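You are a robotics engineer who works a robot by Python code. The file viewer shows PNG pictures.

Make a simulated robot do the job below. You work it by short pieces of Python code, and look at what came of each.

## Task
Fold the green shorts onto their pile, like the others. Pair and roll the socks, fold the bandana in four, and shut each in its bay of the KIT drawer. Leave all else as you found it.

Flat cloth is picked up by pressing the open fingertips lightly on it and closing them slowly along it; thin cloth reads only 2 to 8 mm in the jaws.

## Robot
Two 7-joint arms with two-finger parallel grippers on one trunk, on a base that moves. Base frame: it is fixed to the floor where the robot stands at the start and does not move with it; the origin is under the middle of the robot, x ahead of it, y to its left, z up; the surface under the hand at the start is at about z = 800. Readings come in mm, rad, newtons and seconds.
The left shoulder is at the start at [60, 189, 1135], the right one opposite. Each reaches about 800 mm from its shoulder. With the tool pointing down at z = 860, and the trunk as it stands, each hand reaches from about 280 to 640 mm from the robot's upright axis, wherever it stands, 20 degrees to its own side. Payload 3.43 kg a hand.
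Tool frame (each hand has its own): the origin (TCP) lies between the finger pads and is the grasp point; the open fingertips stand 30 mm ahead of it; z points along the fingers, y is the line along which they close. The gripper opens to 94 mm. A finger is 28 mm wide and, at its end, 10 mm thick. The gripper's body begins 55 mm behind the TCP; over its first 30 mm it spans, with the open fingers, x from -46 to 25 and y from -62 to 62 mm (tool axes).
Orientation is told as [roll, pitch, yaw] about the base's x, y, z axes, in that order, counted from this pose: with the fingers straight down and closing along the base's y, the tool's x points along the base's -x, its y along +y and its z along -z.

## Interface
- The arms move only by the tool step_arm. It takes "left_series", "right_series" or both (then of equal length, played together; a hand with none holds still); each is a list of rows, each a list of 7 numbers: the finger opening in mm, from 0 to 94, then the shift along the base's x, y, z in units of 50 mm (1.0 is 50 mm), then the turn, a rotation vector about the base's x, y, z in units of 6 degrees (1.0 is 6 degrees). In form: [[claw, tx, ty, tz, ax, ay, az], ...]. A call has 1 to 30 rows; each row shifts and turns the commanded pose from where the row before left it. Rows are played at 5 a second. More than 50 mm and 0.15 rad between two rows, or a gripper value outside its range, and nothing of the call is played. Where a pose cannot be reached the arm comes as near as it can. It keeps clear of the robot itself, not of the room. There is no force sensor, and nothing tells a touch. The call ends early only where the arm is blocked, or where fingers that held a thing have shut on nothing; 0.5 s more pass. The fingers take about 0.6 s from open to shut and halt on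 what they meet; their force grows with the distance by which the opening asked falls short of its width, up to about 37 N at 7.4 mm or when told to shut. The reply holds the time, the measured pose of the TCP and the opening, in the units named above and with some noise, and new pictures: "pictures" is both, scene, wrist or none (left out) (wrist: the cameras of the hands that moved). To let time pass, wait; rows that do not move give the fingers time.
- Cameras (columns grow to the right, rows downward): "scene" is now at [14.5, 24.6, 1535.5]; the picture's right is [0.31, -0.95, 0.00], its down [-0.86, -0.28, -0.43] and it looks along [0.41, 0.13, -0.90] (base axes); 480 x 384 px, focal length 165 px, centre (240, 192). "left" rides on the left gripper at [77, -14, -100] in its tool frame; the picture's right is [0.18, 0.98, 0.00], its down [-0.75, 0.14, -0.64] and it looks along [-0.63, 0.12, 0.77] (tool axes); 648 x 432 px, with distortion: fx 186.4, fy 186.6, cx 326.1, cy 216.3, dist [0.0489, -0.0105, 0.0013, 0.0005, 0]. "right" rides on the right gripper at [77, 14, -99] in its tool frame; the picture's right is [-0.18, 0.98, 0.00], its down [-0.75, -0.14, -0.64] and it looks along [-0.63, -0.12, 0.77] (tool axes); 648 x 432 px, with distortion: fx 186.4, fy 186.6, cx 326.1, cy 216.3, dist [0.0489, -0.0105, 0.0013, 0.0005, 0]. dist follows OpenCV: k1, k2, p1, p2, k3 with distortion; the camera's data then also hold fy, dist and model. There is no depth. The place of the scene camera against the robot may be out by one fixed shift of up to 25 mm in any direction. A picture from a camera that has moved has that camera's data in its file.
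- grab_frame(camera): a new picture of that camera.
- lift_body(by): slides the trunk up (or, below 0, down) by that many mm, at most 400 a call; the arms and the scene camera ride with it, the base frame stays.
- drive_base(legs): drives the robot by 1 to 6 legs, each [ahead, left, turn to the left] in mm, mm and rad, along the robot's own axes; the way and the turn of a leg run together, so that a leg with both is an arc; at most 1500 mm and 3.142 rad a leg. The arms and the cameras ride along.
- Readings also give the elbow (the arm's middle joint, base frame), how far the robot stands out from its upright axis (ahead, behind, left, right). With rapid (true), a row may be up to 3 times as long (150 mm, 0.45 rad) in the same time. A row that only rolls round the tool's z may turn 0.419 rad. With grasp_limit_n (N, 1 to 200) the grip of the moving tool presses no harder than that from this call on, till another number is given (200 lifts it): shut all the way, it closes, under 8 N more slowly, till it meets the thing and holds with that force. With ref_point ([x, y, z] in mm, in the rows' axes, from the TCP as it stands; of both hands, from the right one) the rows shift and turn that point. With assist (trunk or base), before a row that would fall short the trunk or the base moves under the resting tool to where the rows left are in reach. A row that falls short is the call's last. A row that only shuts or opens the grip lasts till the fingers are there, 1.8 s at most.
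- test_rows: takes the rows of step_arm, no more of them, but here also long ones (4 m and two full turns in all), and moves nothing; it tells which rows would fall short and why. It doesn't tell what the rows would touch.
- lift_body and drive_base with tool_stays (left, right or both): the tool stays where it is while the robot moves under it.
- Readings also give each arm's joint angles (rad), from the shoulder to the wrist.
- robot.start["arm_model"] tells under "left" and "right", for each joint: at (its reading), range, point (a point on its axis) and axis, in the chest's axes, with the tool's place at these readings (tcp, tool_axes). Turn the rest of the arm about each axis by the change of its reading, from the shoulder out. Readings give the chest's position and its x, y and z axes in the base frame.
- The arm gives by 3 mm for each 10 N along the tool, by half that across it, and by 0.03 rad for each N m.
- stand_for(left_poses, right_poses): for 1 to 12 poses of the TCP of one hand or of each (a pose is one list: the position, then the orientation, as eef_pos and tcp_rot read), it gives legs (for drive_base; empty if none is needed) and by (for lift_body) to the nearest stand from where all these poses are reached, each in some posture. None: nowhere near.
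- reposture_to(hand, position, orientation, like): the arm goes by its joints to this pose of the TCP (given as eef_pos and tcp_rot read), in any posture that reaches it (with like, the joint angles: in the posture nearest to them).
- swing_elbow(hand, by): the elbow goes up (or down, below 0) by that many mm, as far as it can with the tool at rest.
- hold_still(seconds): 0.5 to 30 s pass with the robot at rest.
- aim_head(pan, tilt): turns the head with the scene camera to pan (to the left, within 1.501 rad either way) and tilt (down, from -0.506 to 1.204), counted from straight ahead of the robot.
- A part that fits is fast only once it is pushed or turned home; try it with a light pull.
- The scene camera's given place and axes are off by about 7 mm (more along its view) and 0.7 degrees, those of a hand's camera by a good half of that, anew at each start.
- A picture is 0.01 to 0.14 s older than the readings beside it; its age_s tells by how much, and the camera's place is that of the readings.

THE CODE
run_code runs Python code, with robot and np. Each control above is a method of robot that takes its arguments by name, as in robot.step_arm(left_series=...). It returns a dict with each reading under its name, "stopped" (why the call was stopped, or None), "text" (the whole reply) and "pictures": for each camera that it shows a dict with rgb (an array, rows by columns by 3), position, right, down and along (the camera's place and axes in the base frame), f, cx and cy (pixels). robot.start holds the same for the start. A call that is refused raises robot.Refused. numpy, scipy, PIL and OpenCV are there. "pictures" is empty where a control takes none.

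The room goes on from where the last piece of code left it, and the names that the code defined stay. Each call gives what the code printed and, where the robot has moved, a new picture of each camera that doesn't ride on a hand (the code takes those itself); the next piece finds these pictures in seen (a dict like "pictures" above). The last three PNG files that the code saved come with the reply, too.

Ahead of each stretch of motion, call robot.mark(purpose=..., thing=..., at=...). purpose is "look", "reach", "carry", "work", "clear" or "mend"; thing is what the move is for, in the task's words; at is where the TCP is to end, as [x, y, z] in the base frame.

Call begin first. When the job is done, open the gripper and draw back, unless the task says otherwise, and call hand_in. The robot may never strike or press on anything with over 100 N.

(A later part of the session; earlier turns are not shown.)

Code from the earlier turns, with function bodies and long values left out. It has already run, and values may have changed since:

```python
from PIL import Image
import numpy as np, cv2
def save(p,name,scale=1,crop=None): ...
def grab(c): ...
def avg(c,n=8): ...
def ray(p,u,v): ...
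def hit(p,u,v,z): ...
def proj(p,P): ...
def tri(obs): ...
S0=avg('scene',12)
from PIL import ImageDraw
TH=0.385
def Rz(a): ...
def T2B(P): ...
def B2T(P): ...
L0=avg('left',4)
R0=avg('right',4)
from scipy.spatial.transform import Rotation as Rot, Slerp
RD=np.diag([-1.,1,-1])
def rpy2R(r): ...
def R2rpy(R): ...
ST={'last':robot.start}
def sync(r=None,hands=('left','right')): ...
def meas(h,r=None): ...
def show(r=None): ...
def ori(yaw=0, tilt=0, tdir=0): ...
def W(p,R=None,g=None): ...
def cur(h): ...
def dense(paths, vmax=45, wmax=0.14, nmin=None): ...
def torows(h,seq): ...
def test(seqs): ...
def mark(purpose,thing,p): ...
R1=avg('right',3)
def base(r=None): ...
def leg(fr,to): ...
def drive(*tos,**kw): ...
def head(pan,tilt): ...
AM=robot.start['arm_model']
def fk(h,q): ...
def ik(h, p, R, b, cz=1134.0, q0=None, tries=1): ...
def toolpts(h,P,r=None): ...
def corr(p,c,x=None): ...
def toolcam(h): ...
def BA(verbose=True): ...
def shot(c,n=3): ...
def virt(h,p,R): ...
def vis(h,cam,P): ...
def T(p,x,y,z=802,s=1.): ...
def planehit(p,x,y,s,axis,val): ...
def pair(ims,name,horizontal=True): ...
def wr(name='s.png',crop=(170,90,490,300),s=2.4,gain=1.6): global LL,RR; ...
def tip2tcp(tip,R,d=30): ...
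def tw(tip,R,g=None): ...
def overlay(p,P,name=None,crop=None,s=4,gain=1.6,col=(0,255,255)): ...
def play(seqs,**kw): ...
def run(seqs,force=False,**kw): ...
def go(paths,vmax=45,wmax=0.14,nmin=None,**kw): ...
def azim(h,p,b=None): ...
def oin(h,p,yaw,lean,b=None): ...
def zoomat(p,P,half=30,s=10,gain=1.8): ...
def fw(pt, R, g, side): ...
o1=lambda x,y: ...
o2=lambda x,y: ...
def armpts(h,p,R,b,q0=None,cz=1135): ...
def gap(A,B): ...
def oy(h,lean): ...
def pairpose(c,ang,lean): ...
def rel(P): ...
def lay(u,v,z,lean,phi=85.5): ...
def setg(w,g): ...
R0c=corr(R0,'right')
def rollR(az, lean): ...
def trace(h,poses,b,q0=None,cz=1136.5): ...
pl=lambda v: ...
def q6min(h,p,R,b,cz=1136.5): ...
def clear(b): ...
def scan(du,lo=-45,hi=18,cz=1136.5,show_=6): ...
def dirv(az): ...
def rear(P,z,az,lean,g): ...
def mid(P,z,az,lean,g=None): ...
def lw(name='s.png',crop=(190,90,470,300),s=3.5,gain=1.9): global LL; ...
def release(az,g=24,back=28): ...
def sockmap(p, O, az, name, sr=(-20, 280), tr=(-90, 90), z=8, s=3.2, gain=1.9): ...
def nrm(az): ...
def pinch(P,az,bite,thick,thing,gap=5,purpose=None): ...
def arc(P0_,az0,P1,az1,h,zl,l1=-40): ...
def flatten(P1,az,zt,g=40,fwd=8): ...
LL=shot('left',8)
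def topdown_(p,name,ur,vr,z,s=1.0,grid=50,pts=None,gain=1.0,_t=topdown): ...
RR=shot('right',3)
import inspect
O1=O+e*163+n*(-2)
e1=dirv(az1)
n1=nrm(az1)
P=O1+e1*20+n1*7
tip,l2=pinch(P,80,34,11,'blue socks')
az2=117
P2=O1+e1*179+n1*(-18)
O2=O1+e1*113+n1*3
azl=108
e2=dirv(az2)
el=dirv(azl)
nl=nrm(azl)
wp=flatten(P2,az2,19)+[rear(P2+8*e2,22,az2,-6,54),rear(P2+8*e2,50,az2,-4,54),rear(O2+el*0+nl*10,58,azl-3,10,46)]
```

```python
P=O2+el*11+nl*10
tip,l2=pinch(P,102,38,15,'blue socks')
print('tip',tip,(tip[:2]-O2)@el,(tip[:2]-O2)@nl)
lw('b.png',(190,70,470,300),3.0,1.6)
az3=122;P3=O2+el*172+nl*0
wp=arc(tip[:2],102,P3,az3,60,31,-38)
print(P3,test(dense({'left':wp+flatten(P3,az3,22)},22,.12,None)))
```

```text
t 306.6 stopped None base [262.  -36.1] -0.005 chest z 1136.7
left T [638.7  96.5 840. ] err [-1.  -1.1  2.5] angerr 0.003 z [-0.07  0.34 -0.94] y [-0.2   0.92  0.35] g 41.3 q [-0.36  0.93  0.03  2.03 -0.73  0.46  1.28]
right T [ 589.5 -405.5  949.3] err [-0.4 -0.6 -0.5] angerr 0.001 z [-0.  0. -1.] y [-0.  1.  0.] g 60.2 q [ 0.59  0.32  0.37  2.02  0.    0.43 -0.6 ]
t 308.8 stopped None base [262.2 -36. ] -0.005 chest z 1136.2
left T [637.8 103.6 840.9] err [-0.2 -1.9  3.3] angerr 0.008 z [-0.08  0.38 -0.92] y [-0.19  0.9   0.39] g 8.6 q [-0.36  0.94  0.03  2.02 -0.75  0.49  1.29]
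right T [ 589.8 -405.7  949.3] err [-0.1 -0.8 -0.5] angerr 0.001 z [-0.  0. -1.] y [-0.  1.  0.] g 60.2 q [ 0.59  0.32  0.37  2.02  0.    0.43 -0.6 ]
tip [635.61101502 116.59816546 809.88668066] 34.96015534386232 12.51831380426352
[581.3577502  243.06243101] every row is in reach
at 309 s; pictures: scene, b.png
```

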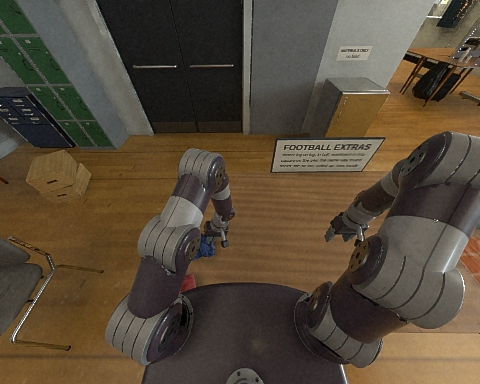

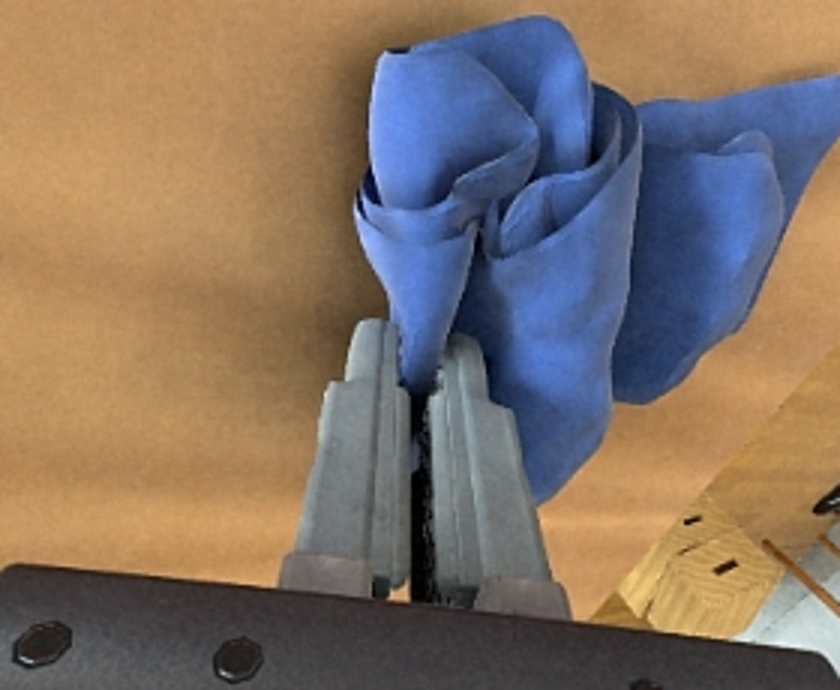

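```python
mark('work','blue socks',[*P3,856])
r=go({'left':wp},vmax=22,wmax=0.12)
lw('b.png',(130,40,560,380),2.4,1.5)
sockmap(LL,O2,azl,'c.png',(20,280),(-100,100),z=10,gain=1.6)
```

```text
t 312.0 stopped None base [262.1 -36.1] -0.005 chest z 1134.4
left T [570.6 259.  855. ] err [-0.9  0.2 -1. ] angerr 0.002 z [ 0.33 -0.52 -0.79] y [-0.42  0.67 -0.61] g 7.8 q [ 0.87  0.46  0.84  1.8   1.21  0.68 -1.51]
right T [ 590.3 -404.5  949.4] err [ 0.4  0.4 -0.4] angerr 0.002 z [-0.  0. -1.] y [-0.  1.  0.] g 60.2 q [ 0.59  0.34  0.34  2.04  0.    0.43 -0.6 ]
at 312 s; pictures: scene, b.png, c.png
```

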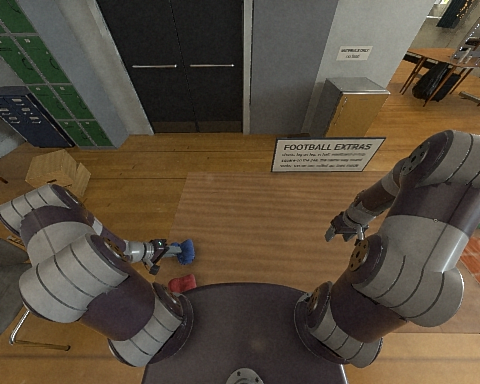

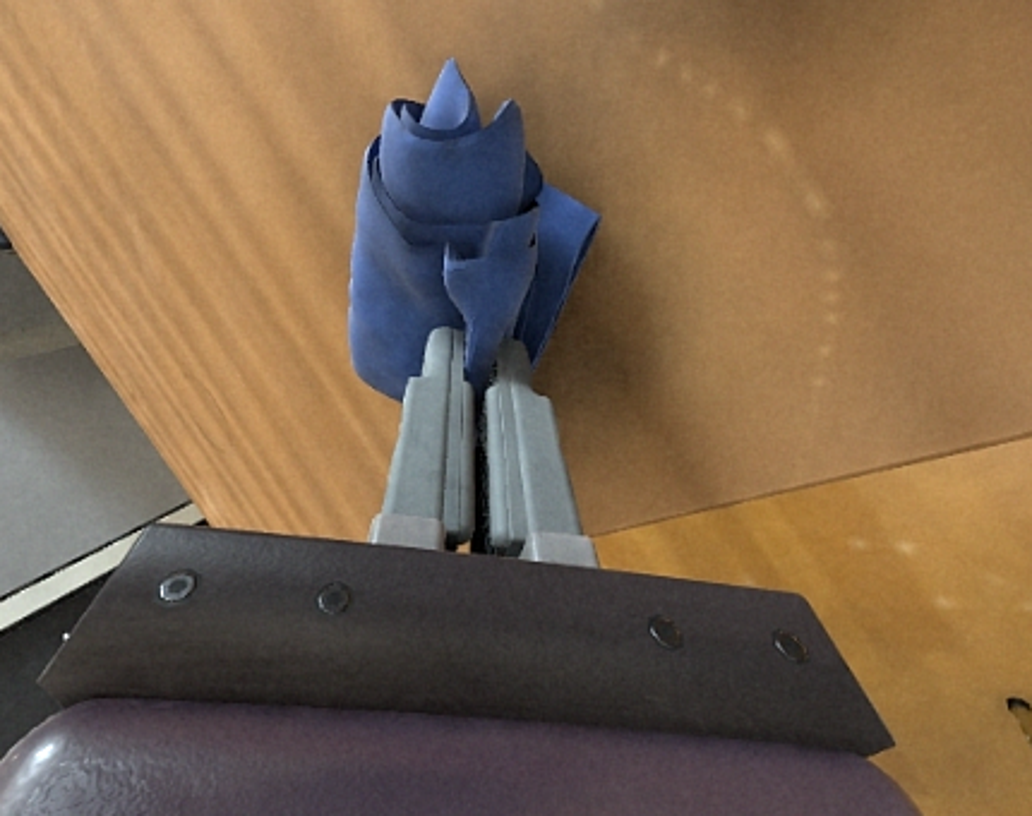

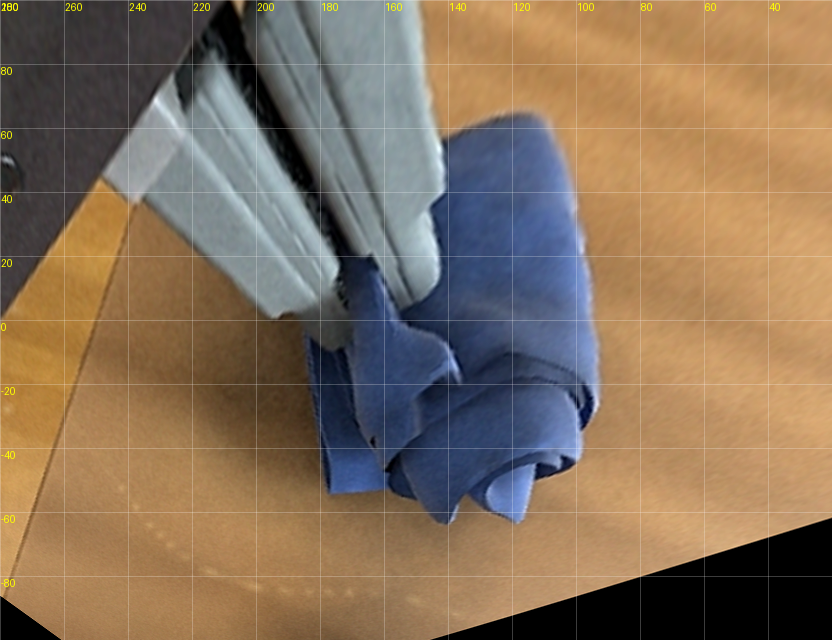

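```python
e3=dirv(az3);n3=nrm(az3)
mark('clear','blue socks',[*(P3-e3*20),915])
wp=flatten(P3,az3,22)+[rear(P3+8*e3,25,az3,-6,54),rear(P3+6*e3,52,az3,-4,56),mid(P3-e3*15,85,az3-6,0,60)]
r=go({'left':wp},vmax=[8,8,10,16,25],wmax=0.12,nmin=[2,3,2,2,2])
lw('b.png',(130,40,560,380),2.4,1.5)
sockmap(LL,O2,azl,'c.png',(40,280),(-100,100),z=12,gain=1.6)
```

```text
t 315.1 stopped None base [262.  -36.1] -0.005 chest z 1137.2
left T [588.5 229.4 915. ] err [-0.8 -1.  -1.4] angerr 0.004 z [-0.  0. -1.] y [-0.44  0.9   0.  ] g 59.9 q [ 0.29  0.65 -0.13  2.48 -0.    0.14  0.18]
right T [ 590.6 -404.9  949.1] err [ 0.6 -0.  -0.7] angerr 0.002 z [-0.  0. -1.] y [-0.  1.  0.] g 60.2 q [ 0.59  0.31  0.39  2.    0.    0.43 -0.6 ]
at 315 s; pictures: scene, b.png, c.png
```

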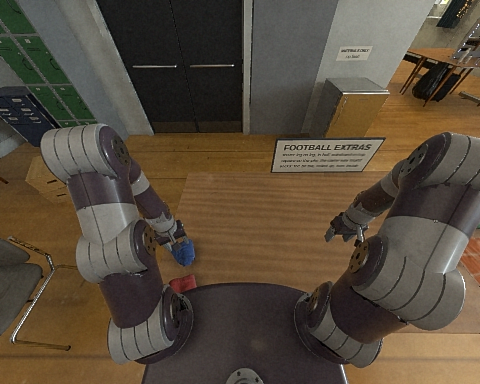

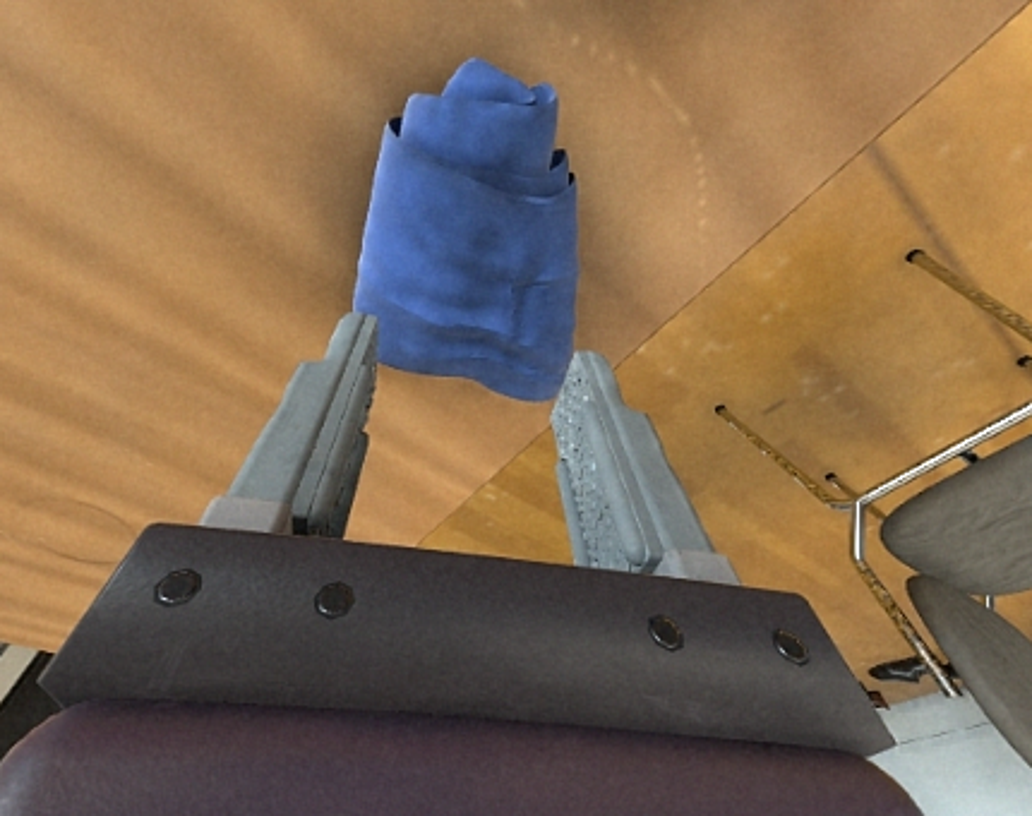

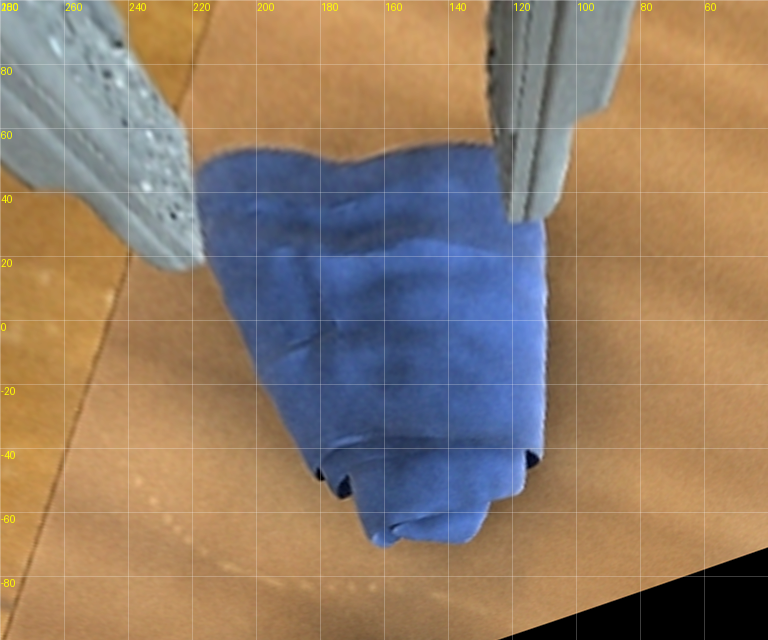

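```python
for k,v in list(globals().items()):
    if isinstance(v,dict) and 'rgb' in v and 'position' in v:
        print(k,v['rgb'].shape,np.round(B2T(np.array(v['position']))),np.round(B2T(np.array(v['along'])),2))
print([k for k in ST['last'].keys()])
print(ST['last']['text'][:1500])
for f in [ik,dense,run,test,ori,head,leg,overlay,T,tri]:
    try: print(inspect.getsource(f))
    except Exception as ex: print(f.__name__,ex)
```

```text
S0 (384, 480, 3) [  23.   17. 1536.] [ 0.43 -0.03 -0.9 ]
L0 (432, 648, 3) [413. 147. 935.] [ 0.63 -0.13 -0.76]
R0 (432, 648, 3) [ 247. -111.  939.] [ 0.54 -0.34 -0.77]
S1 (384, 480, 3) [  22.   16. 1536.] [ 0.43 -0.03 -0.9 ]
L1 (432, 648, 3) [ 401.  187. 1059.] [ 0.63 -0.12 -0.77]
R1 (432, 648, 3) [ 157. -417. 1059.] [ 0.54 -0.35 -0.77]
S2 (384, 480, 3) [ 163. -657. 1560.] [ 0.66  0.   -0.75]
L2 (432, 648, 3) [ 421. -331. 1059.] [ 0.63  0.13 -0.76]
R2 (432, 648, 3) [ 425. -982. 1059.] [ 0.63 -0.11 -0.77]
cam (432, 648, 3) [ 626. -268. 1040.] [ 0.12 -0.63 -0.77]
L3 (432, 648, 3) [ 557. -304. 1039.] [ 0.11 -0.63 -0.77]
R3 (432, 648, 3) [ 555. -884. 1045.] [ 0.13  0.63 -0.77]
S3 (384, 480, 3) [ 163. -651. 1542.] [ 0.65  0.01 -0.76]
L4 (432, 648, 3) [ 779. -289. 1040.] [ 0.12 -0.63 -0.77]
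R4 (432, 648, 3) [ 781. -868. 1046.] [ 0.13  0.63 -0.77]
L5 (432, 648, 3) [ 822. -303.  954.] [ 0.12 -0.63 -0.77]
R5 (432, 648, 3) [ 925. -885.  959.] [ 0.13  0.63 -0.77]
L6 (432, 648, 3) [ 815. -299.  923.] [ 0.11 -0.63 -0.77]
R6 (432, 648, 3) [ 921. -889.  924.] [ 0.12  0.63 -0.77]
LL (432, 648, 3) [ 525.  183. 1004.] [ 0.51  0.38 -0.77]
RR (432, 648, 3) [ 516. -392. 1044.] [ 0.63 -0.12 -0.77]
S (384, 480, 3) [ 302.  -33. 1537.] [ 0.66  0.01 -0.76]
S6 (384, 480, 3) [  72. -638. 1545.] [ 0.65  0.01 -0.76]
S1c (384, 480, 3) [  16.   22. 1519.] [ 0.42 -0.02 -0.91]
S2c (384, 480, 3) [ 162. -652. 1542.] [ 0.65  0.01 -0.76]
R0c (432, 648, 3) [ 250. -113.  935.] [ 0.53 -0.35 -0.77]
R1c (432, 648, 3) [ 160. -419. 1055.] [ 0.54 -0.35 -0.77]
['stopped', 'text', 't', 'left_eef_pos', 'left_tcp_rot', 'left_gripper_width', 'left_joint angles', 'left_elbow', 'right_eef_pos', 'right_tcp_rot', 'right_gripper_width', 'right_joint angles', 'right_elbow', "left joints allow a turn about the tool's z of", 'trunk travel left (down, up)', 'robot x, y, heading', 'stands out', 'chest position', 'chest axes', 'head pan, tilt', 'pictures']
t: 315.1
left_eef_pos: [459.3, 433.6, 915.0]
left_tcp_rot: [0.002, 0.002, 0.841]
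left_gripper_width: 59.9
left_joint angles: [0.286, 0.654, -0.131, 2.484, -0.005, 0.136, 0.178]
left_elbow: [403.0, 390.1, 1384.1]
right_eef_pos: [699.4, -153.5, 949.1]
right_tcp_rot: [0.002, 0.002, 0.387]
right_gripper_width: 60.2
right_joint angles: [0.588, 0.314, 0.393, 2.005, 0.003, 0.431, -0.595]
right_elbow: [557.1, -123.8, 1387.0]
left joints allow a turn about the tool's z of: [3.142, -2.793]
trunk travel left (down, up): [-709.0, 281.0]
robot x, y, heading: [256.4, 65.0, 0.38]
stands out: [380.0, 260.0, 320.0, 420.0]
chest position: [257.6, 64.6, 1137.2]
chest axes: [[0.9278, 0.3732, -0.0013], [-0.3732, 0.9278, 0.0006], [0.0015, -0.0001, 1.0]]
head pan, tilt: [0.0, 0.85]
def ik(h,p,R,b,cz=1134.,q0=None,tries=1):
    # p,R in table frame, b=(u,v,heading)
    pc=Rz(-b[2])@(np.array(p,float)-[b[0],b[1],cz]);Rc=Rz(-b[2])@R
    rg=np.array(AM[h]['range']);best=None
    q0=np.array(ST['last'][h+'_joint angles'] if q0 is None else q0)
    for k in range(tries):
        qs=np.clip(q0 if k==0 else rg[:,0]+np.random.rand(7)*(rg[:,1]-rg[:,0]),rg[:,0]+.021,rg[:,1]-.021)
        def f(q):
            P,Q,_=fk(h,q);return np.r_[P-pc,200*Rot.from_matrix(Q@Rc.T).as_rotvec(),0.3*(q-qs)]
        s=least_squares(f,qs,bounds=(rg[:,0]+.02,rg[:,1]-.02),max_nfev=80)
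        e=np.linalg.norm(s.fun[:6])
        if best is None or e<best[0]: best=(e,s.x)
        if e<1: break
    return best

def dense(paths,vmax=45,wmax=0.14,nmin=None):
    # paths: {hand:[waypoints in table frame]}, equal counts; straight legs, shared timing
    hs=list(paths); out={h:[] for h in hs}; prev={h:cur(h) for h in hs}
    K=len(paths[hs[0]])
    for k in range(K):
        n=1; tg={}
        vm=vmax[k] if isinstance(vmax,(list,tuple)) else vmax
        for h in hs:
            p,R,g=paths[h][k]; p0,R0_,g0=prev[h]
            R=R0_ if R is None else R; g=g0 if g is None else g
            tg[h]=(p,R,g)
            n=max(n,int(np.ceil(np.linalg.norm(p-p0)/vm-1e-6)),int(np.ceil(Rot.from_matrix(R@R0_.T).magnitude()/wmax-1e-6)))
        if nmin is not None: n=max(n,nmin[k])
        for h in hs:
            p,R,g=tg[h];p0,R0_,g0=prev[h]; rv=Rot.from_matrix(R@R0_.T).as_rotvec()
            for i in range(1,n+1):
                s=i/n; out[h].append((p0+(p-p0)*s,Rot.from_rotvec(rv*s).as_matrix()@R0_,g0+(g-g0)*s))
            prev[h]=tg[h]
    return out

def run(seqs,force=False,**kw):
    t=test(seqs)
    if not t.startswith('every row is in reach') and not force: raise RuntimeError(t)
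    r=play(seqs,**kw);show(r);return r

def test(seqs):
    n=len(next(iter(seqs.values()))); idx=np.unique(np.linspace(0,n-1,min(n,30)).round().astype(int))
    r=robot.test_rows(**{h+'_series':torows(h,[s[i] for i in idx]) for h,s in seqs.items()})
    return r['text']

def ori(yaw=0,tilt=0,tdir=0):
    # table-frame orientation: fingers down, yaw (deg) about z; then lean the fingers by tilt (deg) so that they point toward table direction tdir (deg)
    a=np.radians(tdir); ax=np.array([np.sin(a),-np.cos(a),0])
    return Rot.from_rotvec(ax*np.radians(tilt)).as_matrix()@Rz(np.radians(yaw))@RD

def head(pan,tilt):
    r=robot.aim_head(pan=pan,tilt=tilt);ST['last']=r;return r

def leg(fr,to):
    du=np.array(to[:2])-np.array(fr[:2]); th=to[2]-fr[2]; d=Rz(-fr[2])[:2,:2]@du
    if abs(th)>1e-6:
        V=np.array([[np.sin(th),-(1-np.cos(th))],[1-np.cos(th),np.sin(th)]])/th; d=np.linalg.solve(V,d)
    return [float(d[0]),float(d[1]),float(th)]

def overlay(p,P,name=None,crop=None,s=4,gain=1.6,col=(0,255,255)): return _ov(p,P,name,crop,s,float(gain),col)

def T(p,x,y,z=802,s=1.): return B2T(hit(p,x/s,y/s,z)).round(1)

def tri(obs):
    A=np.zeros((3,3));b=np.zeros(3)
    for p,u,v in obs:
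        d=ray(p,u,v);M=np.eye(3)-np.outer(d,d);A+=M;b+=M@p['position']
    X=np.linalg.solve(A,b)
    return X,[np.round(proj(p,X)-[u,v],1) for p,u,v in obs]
at 315 s; pictures: none, as the robot has not moved
```

```python
pair([overlay(S0,None,None,(0,0,480,384),1.6,1.3),overlay(R0,None,None,(0,0,648,432),1.42,1.3)],'a.png')
pair([overlay(L0,None,None,(0,0,648,432),1.3,1.3),overlay(R1,None,None,(0,0,648,432),1.3,1.3)],'b.png')
print(np.round(AM['left']['range'],2))
for tilt in (45,60,75):
  for yaw in (90,-90):
    R=ori(yaw,tilt,0)
    for cz in (1134,1000):
      for bu in (-250,-330):
        out=[]
        q=None
        for u in (265,115,-35):
            er,q=ik('left',[u,-54,682],R,(bu,-240,0),cz,q0=q)
            out.append(f"{er:.0f} {np.round(q,2)}")
        print(tilt,yaw,cz,bu,' | '.join(out))
```

```text
[[-2.25  2.25]
 [-0.31  2.71]
 [-0.45  1.66]
 [ 0.03  2.57]
 [-2.86  2.86]
 [-2.01  0.96]
 [-3.    3.  ]]
45 90 1134 -250 0 [-0.01  1.58 -0.02  1.73  0.   -0.93  1.57] | 0 [-0.01  1.6   0.22  2.01  0.01 -1.46  1.58] | 0 [-0.17  1.83  0.48  2.02  0.12 -1.95  1.74]
45 90 1134 -330 0 [-0.    1.68 -0.14  1.46  0.   -0.64  1.57] | 0 [-0.01  1.56  0.09  1.89  0.01 -1.18  1.58] | 0 [-0.02  1.67  0.35  2.04  0.01 -1.7   1.59]
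45 90 1000 -250 0 [-0.01  1.16 -0.01  2.1   0.   -0.88  1.57] | 0 [-0.01  1.14  0.27  2.42  0.01 -1.47  1.58] | 0 [-0.15  1.1   1.07  2.18  0.12 -1.99  1.73]
45 90 1000 -330 0 [-0.    1.26 -0.14  1.84  0.   -0.6   1.57] | 0 [-0.01  1.13  0.09  2.29  0.   -1.14  1.57] | 0 [-0.02  1.23  0.47  2.46  0.01 -1.8   1.59]
45 -90 1134 -250 0 [-0.01  1.59 -0.02  1.73  0.   -0.93 -1.57] | 0 [-0.01  1.6   0.22  2.01  0.01 -1.46 -1.56] | 0 [-0.18  1.83  0.48  2.02  0.13 -1.95 -1.39]
45 -90 1134 -330 0 [-0.01  1.68 -0.14  1.46  0.01 -0.64 -1.57] | 0 [-0.01  1.56  0.09  1.89  0.01 -1.18 -1.57] | 0 [-0.02  1.67  0.35  2.04  0.02 -1.7  -1.55]
45 -90 1000 -250 0 [-0.01  1.16 -0.02  2.1   0.   -0.88 -1.57] | 0 [-0.01  1.14  0.27  2.42  0.01 -1.47 -1.56] | 0 [-0.16  1.1   1.07  2.18  0.13 -1.99 -1.4 ]
45 -90 1000 -330 0 [-0.    1.26 -0.14  1.84  0.   -0.6  -1.57] | 0 [-0.01  1.13  0.09  2.29  0.01 -1.14 -1.57] | 0 [-0.02  1.23  0.47  2.46  0.01 -1.8  -1.55]
60 90 1134 -250 0 [-0.01  1.71  0.02  1.66  0.01 -1.28  1.57] | 0 [-0.02  1.76  0.25  1.88  0.01 -1.79  1.58] | 0 [ 0.09  1.59  1.23  1.28 -0.09 -1.99  1.49]
60 90 1134 -330 0 [-0.01  1.78 -0.11  1.42  0.01 -0.99  1.57] | 0 [-0.01  1.7   0.12  1.79  0.01 -1.52  1.58] | 0 [-0.03  1.81  0.43  1.84  0.03 -1.99  1.6 ]
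60 90 1000 -250 0 [-0.01  1.25  0.08  2.06  0.01 -1.3   1.57] | 0 [-0.01  1.3   0.38  2.3   0.01 -1.88  1.58] | 6 [-0.31  0.82  1.64  1.67  0.27 -1.99  1.85]
60 90 1000 -330 0 [-0.01  1.34 -0.08  1.85  0.   -1.02  1.57] | 0 [-0.01  1.26  0.17  2.23  0.01 -1.57  1.58] | 0 [-0.03  1.04  1.05  1.99  0.03 -1.99  1.6 ]
60 -90 1134 -250 0 [-0.01  1.71  0.02  1.66  0.01 -1.28 -1.57] | 0 [-0.02  1.76  0.25  1.88  0.01 -1.79 -1.56] | 0 [ 0.1   1.59  1.22  1.28 -0.1  -1.99 -1.66]
60 -90 1134 -330 0 [-0.01  1.78 -0.11  1.42  0.01 -0.99 -1.57] | 0 [-0.01  1.7   0.12  1.79  0.01 -1.52 -1.57] | 0 [-0.04  1.81  0.43  1.84  0.03 -1.99 -1.54]
60 -90 1000 -250 0 [-0.01  1.25  0.08  2.06  0.01 -1.3  -1.57] | 0 [-0.02  1.3   0.38  2.3   0.01 -1.88 -1.56] | 7 [-0.31  0.82  1.64  1.67  0.27 -1.99 -1.29]
60 -90 1000 -330 0 [-0.01  1.34 -0.08  1.85  0.01 -1.02 -1.57] | 0 [-0.01  1.26  0.17  2.23  0.01 -1.57 -1.57] | 0 [-0.03  1.04  1.05  1.99  0.03 -1.99 -1.54]
75 90 1134 -250 0 [-0.01  1.87  0.01  1.51  0.01 -1.56  1.57] | 0 [-0.02  1.81  0.48  1.54  0.02 -1.99  1.58] | 0 [ 0.05  1.67  1.62  0.54 -0.05 -1.99  1.54]
75 90 1134 -330 0 [-0.01  1.94 -0.11  1.27  0.01 -1.27  1.57] | 0 [-0.01  1.87  0.12  1.63  0.01 -1.79  1.58] | 0 [-0.05  1.61  1.17  1.04  0.06 -1.99  1.61]
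75 90 1000 -250 0 [-0.01  1.39  0.14  1.95  0.01 -1.65  1.57] | 0 [-0.02  1.04  1.1   1.68  0.02 -1.99  1.58] | 26 [-0.82  1.05  1.64  1.43  0.81 -1.99  2.27]
75 90 1000 -330 0 [-0.01  1.46 -0.03  1.77  0.01 -1.37  1.57] | 0 [-0.01  1.43  0.21  2.1   0.01 -1.91  1.58] | 4 [-0.13  0.81  1.64  1.4   0.15 -1.99  1.67]
75 -90 1134 -250 0 [-0.01  1.87  0.01  1.51  0.01 -1.56 -1.57] | 0 [-0.02  1.81  0.48  1.54  0.02 -1.99 -1.56] | 0 [ 0.05  1.67  1.61  0.54 -0.06 -1.99 -1.61]
75 -90 1134 -330 0 [-0.01  1.94 -0.11  1.27  0.01 -1.27 -1.57] | 0 [-0.01  1.87  0.12  1.63  0.01 -1.79 -1.56] | 0 [-0.06  1.61  1.17  1.04  0.06 -1.99 -1.53]
75 -90 1000 -250 0 [-0.01  1.39  0.14  1.95  0.01 -1.65 -1.57] | 0 [-0.02  1.04  1.1   1.68  0.02 -1.99 -1.56] | 26 [-0.82  1.05  1.64  1.43  0.81 -1.99 -0.87]
75 -90 1000 -330 0 [-0.01  1.46 -0.03  1.77  0.01 -1.37 -1.57] | 0 [-0.01  1.43  0.21  2.1   0.01 -1.91 -1.56] | 4 [-0.14  0.81  1.64  1.4   0.15 -1.99 -1.47]
at 315 s; pictures: a.png, b.png
```

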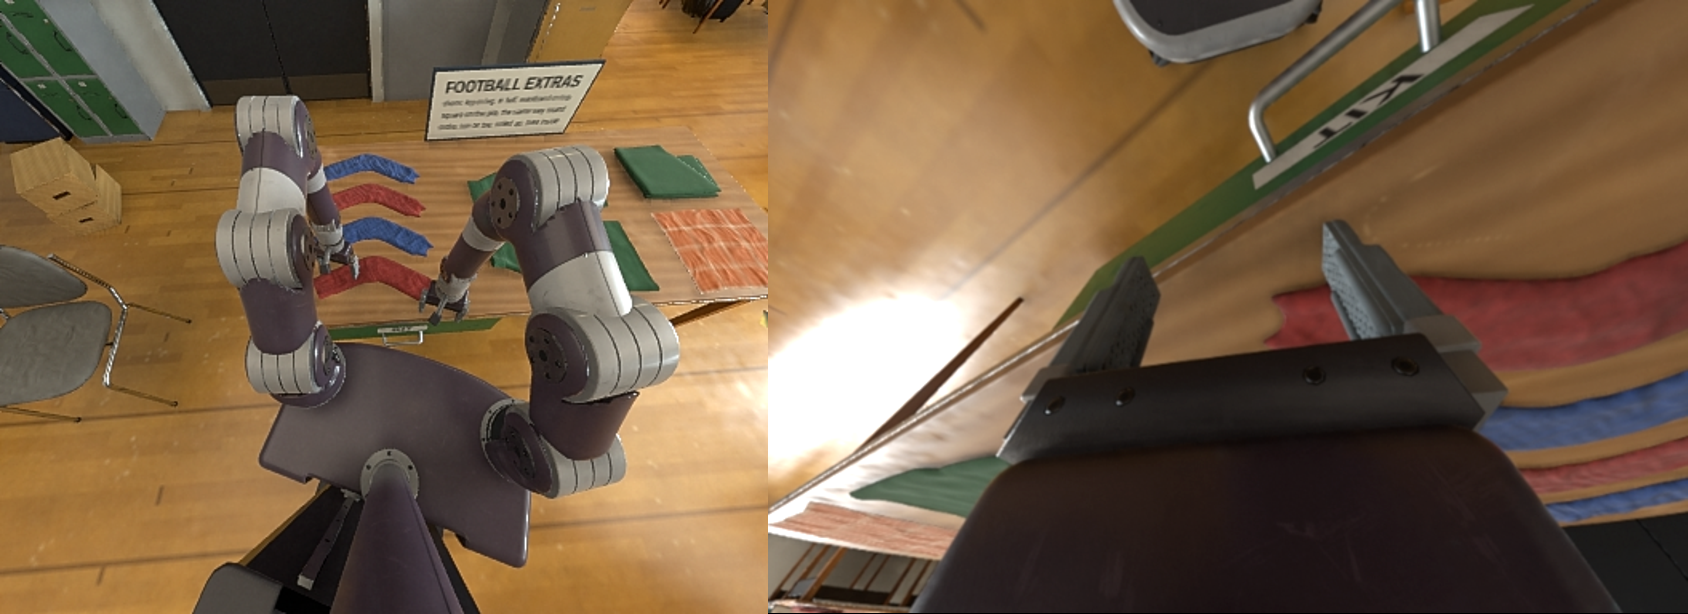

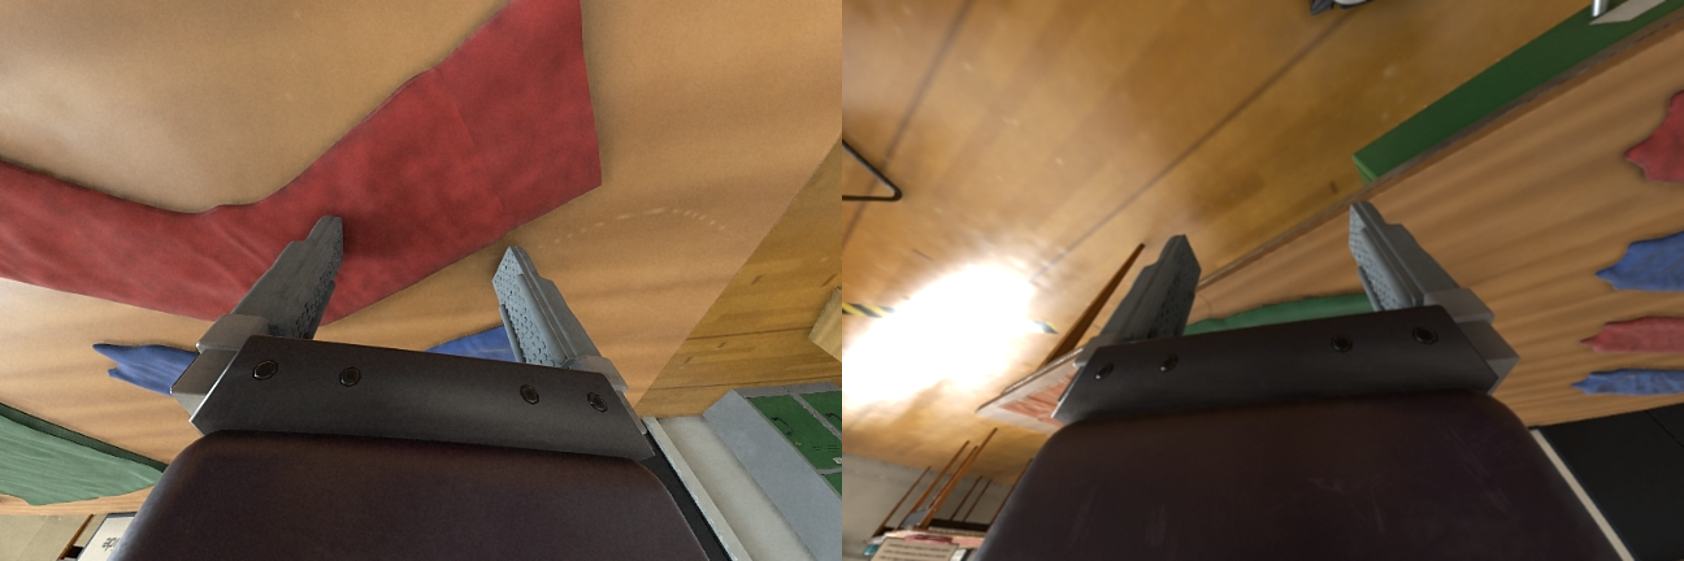

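```python
mark('reach','KIT drawer',[26,25,915])
r=drive((-300,-235,0.0))
S=shot('scene',4)
overlay(S,None,'a.png',(60,60,420,340),3.2,1.3)
wr('b.png',(0,0,648,432),1.3,1.3)
```

```text
t 318.9 stopped None base [-297.2 -237.4] -0.006 chest z 1137.4
left T [ 31.6  30.  914. ] err [0. 0. 0.] angerr 0.0 z [-0. -0. -1.] y [-0.44  0.9   0.  ] g 59.9 q [ 0.29  0.66 -0.13  2.48  0.01  0.14  0.16]
right T [  31.  -604.3  949.1] err [0. 0. 0.] angerr 0.0 z [-0.  0. -1.] y [0. 1. 0.] g 60.2 q [ 0.59  0.31  0.39  2.    0.    0.43 -0.6 ]
at 319 s; pictures: scene, a.png, b.png
```

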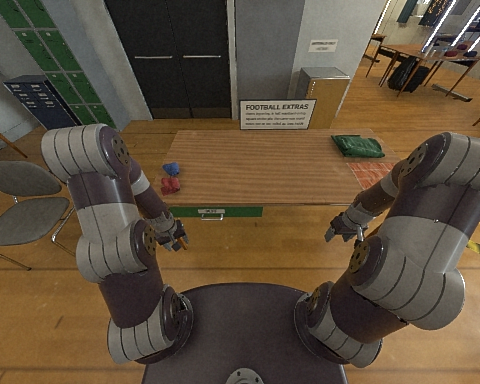

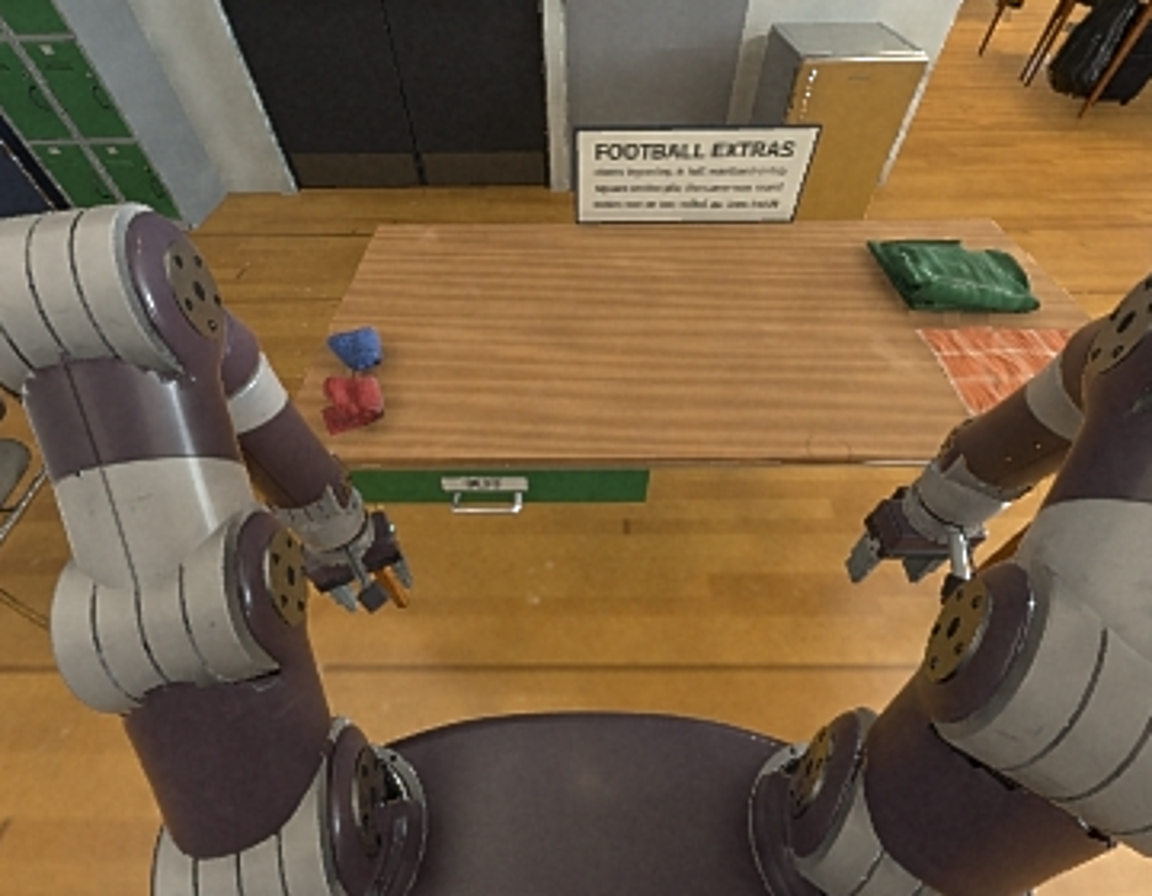

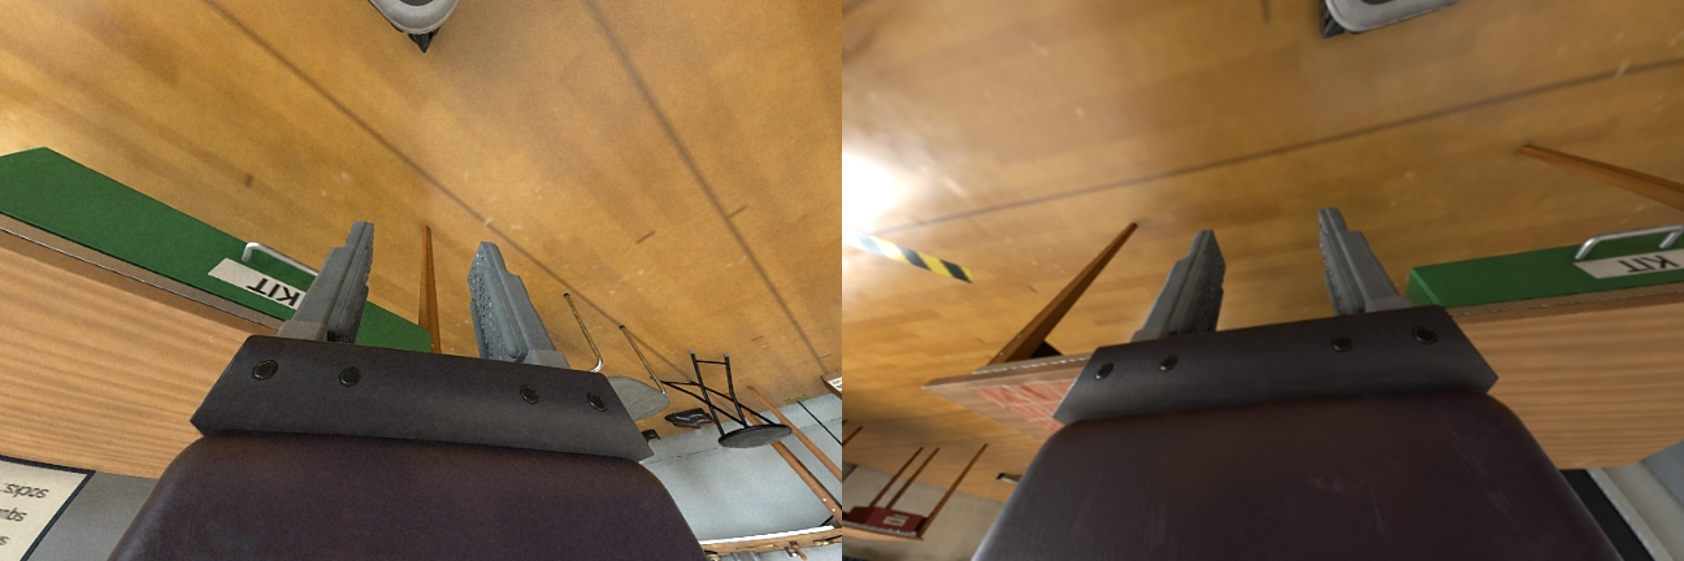

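```python
H=np.array([[272,-113,679],[272,5,679],[310,-113,679],[310,5,679]],float)
def zoom(p,P,half=(45,30),s=8,gain=1.4):
    q=proj(p,T2B(P));c=q.mean(0);crop=(int(c[0]-half[0]),int(c[1]-half[1]),int(c[0]+half[0]),int(c[1]+half[1]))
    print(crop,q.round(1).tolist())
    im=Image.fromarray(np.clip(p['rgb']*float(gain),0,255).astype(np.uint8)).crop(crop).resize((2*half[0]*s,2*half[1]*s),Image.BICUBIC)
    d=ImageDraw.Draw(im)
    for x,y in q: x=(x-crop[0])*s;y=(y-crop[1])*s;d.ellipse([x-2,y-2,x+2,y+2],fill=(255,0,0))
    return im
pair([zoom(LL,H),zoom(RR,H)],'a.png')
pair([zoom(S,H,(22,15),16),zoom(R0c,H,(90,60),4)],'b.png')
LLh,RRh,Sh=LL,RR,S
```

```text
(174, 175, 264, 235) [[193.2, 185.1], [252.2, 213.3], [188.7, 198.3], [245.7, 223.7]]
(557, 157, 647, 217) [[575.6, 184.7], [642.6, 175.1], [564.9, 199.1], [628.6, 190.6]]
(190, 202, 234, 232) [[221.7, 220.0], [202.2, 220.2], [222.1, 214.7], [203.1, 214.9]]
(314, -6, 494, 113) [[338.7, 79.8], [458.7, -16.1], [354.5, 113.1], [465.0, 35.9]]
at 319 s; pictures: a.png, b.png
```

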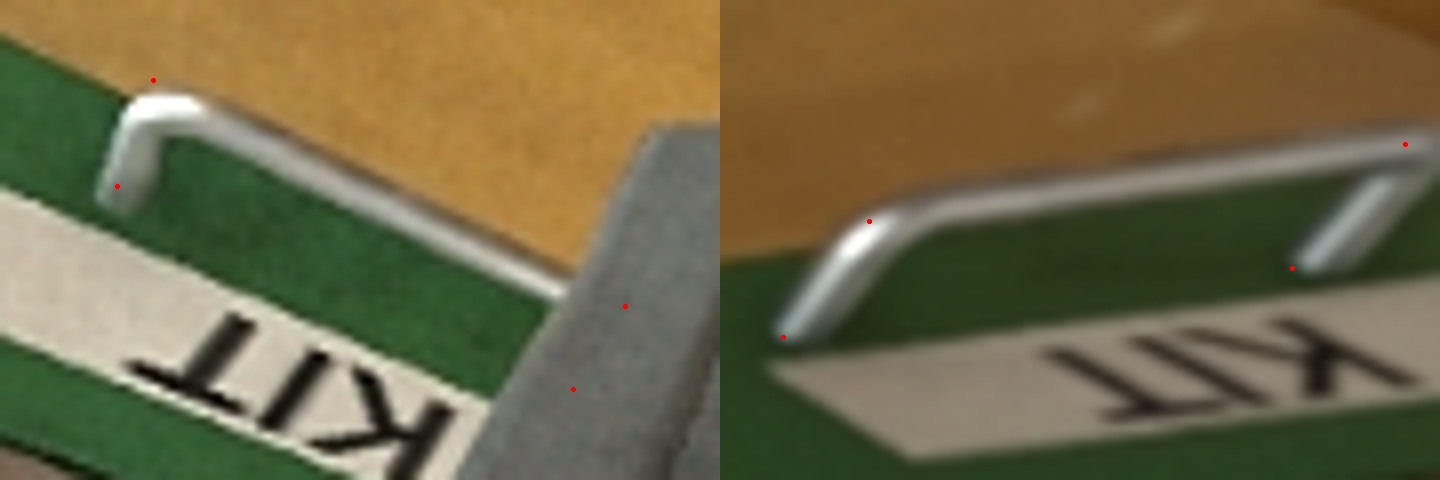

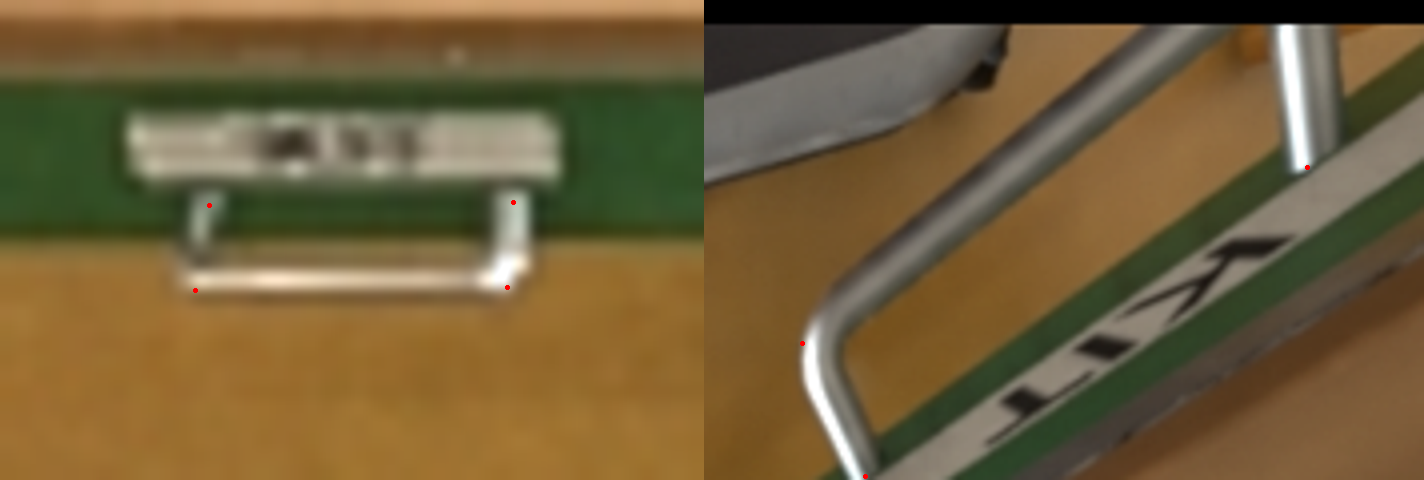

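```python
for obs in ([(LLh,189.4,200.2),(RRh,566.9,198.6),(Sh,222.06,214.25)],[(LLh,192.75,186.5),(RRh,577.6,183.6),(Sh,221.75,219.4)],[(RRh,632.3,190.3),(Sh,203.0,214.4)]):
    X,res=tri(obs);print(B2T(X).round(1),res)
for tilt in (40,50):
    R=ori(90,tilt,0);z_=R[:,2]
    G=np.array([273,-51,682.])-z_*8
    p0,R0_,_=cur('left')
    wp=[W([110,-30,850],ori(62,tilt*.45,0),50),W(G-z_*70,R,40),W(G,R,36),W(G-[150,0,0],R,36),W(G-[330,0,0],R,36)]
    sq=dense({'left':wp},45,.14,None);print(len(sq['left']),test(sq))
```

```text
[ 310.6 -111.1  680.9] [array([-0.3, -0.8]), array([-0.3,  1.1]), array([-0.3,  0.2])]
[ 271.8 -112.5  681.7] [array([-0. , -0.6]), array([-0.3,  1.6]), array([-0.2,  0.4])]
[308.    4.8 684.2] [array([-0.2,  0.8]), array([-0.1,  0.3])]
21 left hand would fall short: row 10, 11, 15, 16, 18, 21 (row 10: joint 3, 5 at its end (1 is at the shoulder); short by 21.0 mm and 0.087 rad; another posture of the arm reaches the last pose; with assist the robot looks for a place from which the rows are in reach)
21 left hand would fall short: row 8, 9, 10, 11, 16, 19, 20, 21 (row 8: joint 3, 5 at its end (1 is at the shoulder); short by 11.0 mm and 0.052 rad; another posture of the arm reaches the last pose; with assist the robot looks for a place from which the rows are in reach)
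at 319 s; pictures: scene
```

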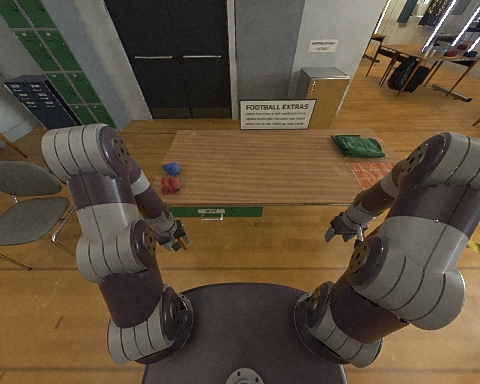

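```python
RH=ori(90,50,0);zH=RH[:,2]
GH=np.array([272,-53,682.])-zH*9
pre=GH-zH*85
b=base();cz=ST['last']['chest position'][2]
er,qpre=ik('left',pre,RH,b,cz,q0=[0,1.6,0,1.7,0,-1,1.57]);print(er,qpre.round(2),pre)
q0=np.array(ST['last']['left_joint angles'])
for s in np.linspace(0,1,7):
    P_,Q_,_=fk('left',q0+(qpre-q0)*s);Pt=Rz(b[2])@P_+[b[0],b[1],cz];print(Pt.round(0),(Rz(b[2])@Q_)[:,2].round(2))
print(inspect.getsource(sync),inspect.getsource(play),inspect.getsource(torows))
def rpy(R):
    Rb=Rz(TH)@R
    return Rot.from_matrix(Rb@RD.T).as_euler('xyz')
print(rpy(cur('left')[1]),ST['last']['left_tcp_rot'],rpy(RH))
```

```text
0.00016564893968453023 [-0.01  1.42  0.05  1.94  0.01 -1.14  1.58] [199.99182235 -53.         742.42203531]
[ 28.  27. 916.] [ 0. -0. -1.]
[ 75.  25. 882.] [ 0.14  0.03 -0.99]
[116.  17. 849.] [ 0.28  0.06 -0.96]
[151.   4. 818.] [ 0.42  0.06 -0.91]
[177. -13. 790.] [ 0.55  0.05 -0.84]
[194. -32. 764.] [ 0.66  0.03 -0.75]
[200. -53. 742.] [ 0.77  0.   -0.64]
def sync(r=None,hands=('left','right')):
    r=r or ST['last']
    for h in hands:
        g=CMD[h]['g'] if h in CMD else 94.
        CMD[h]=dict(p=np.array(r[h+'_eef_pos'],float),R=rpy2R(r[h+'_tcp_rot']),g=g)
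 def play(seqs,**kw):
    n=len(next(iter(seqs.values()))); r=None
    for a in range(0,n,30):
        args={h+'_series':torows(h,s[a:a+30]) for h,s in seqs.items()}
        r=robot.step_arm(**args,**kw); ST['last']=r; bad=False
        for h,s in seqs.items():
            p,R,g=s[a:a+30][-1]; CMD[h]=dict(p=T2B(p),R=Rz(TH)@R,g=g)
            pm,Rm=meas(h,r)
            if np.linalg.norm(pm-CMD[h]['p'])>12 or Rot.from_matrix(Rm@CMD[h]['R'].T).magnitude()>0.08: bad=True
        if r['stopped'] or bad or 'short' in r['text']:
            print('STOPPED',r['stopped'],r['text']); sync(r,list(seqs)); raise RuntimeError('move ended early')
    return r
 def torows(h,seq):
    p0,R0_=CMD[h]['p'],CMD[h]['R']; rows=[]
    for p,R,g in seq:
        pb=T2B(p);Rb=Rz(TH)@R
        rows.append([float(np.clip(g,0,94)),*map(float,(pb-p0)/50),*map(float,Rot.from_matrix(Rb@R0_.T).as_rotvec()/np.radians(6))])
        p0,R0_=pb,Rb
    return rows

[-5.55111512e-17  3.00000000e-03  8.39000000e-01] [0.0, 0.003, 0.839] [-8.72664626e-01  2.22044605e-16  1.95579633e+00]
at 319 s; pictures: none, as the robot has not moved
```

```python
def repose(h,p,R,like=None):
    kw=dict(hand=h,position=[float(x) for x in T2B(p)],orientation=[float(x) for x in rpy(R)])
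    if like is not None: kw['like']=[float(x) for x in like]
    r=robot.reposture_to(**kw);ST['last']=r;sync(r,[h]);show(r)
    if r['stopped']: print(r['text'])
    return r
mark('reach','KIT drawer',GH)
r=repose('left',pre,RH,qpre)
LL=shot('left',3)
Hn=np.array([[272,-112,682],[272,5,682],[310,-112,682],[310,5,682],[272,-53,682]],float)
overlay(LL,Hn,'a.png',(130,60,560,380),2.4,1.4)
print(proj(LL,T2B(Hn)).round(1))
wp=[W(GH,RH,36),W(GH-[150,0,0],RH,36),W(GH-[330,0,0],RH,36)]
sq=dense({'left':wp},45,.14,None);print(len(sq['left']),test(sq))
```

```text
t 321.5 stopped None base [-297.2 -237.5] -0.006 chest z 1137.5
left T [199.9 -53.4 742. ] err [0. 0. 0.] angerr 0.0 z [ 0.77  0.   -0.64] y [-0.64 -0.   -0.77] g 59.9 q [-0.02  1.38  0.12  1.91  0.02 -1.15  1.58]
right T [  29.9 -605.3  949.4] err [-1.2 -1.   0.3] angerr 0.0 z [-0.  0. -1.] y [0. 1. 0.] g 60.2 q [ 0.59  0.31  0.39  2.01  0.    0.43 -0.6 ]
[[338.1  92.3]
 [316.8 206.1]
 [310.6  82. ]
 [299.4 190.3]
 [325.2 161.2]]
10 every row is in reach
at 321 s; pictures: scene, a.png
```

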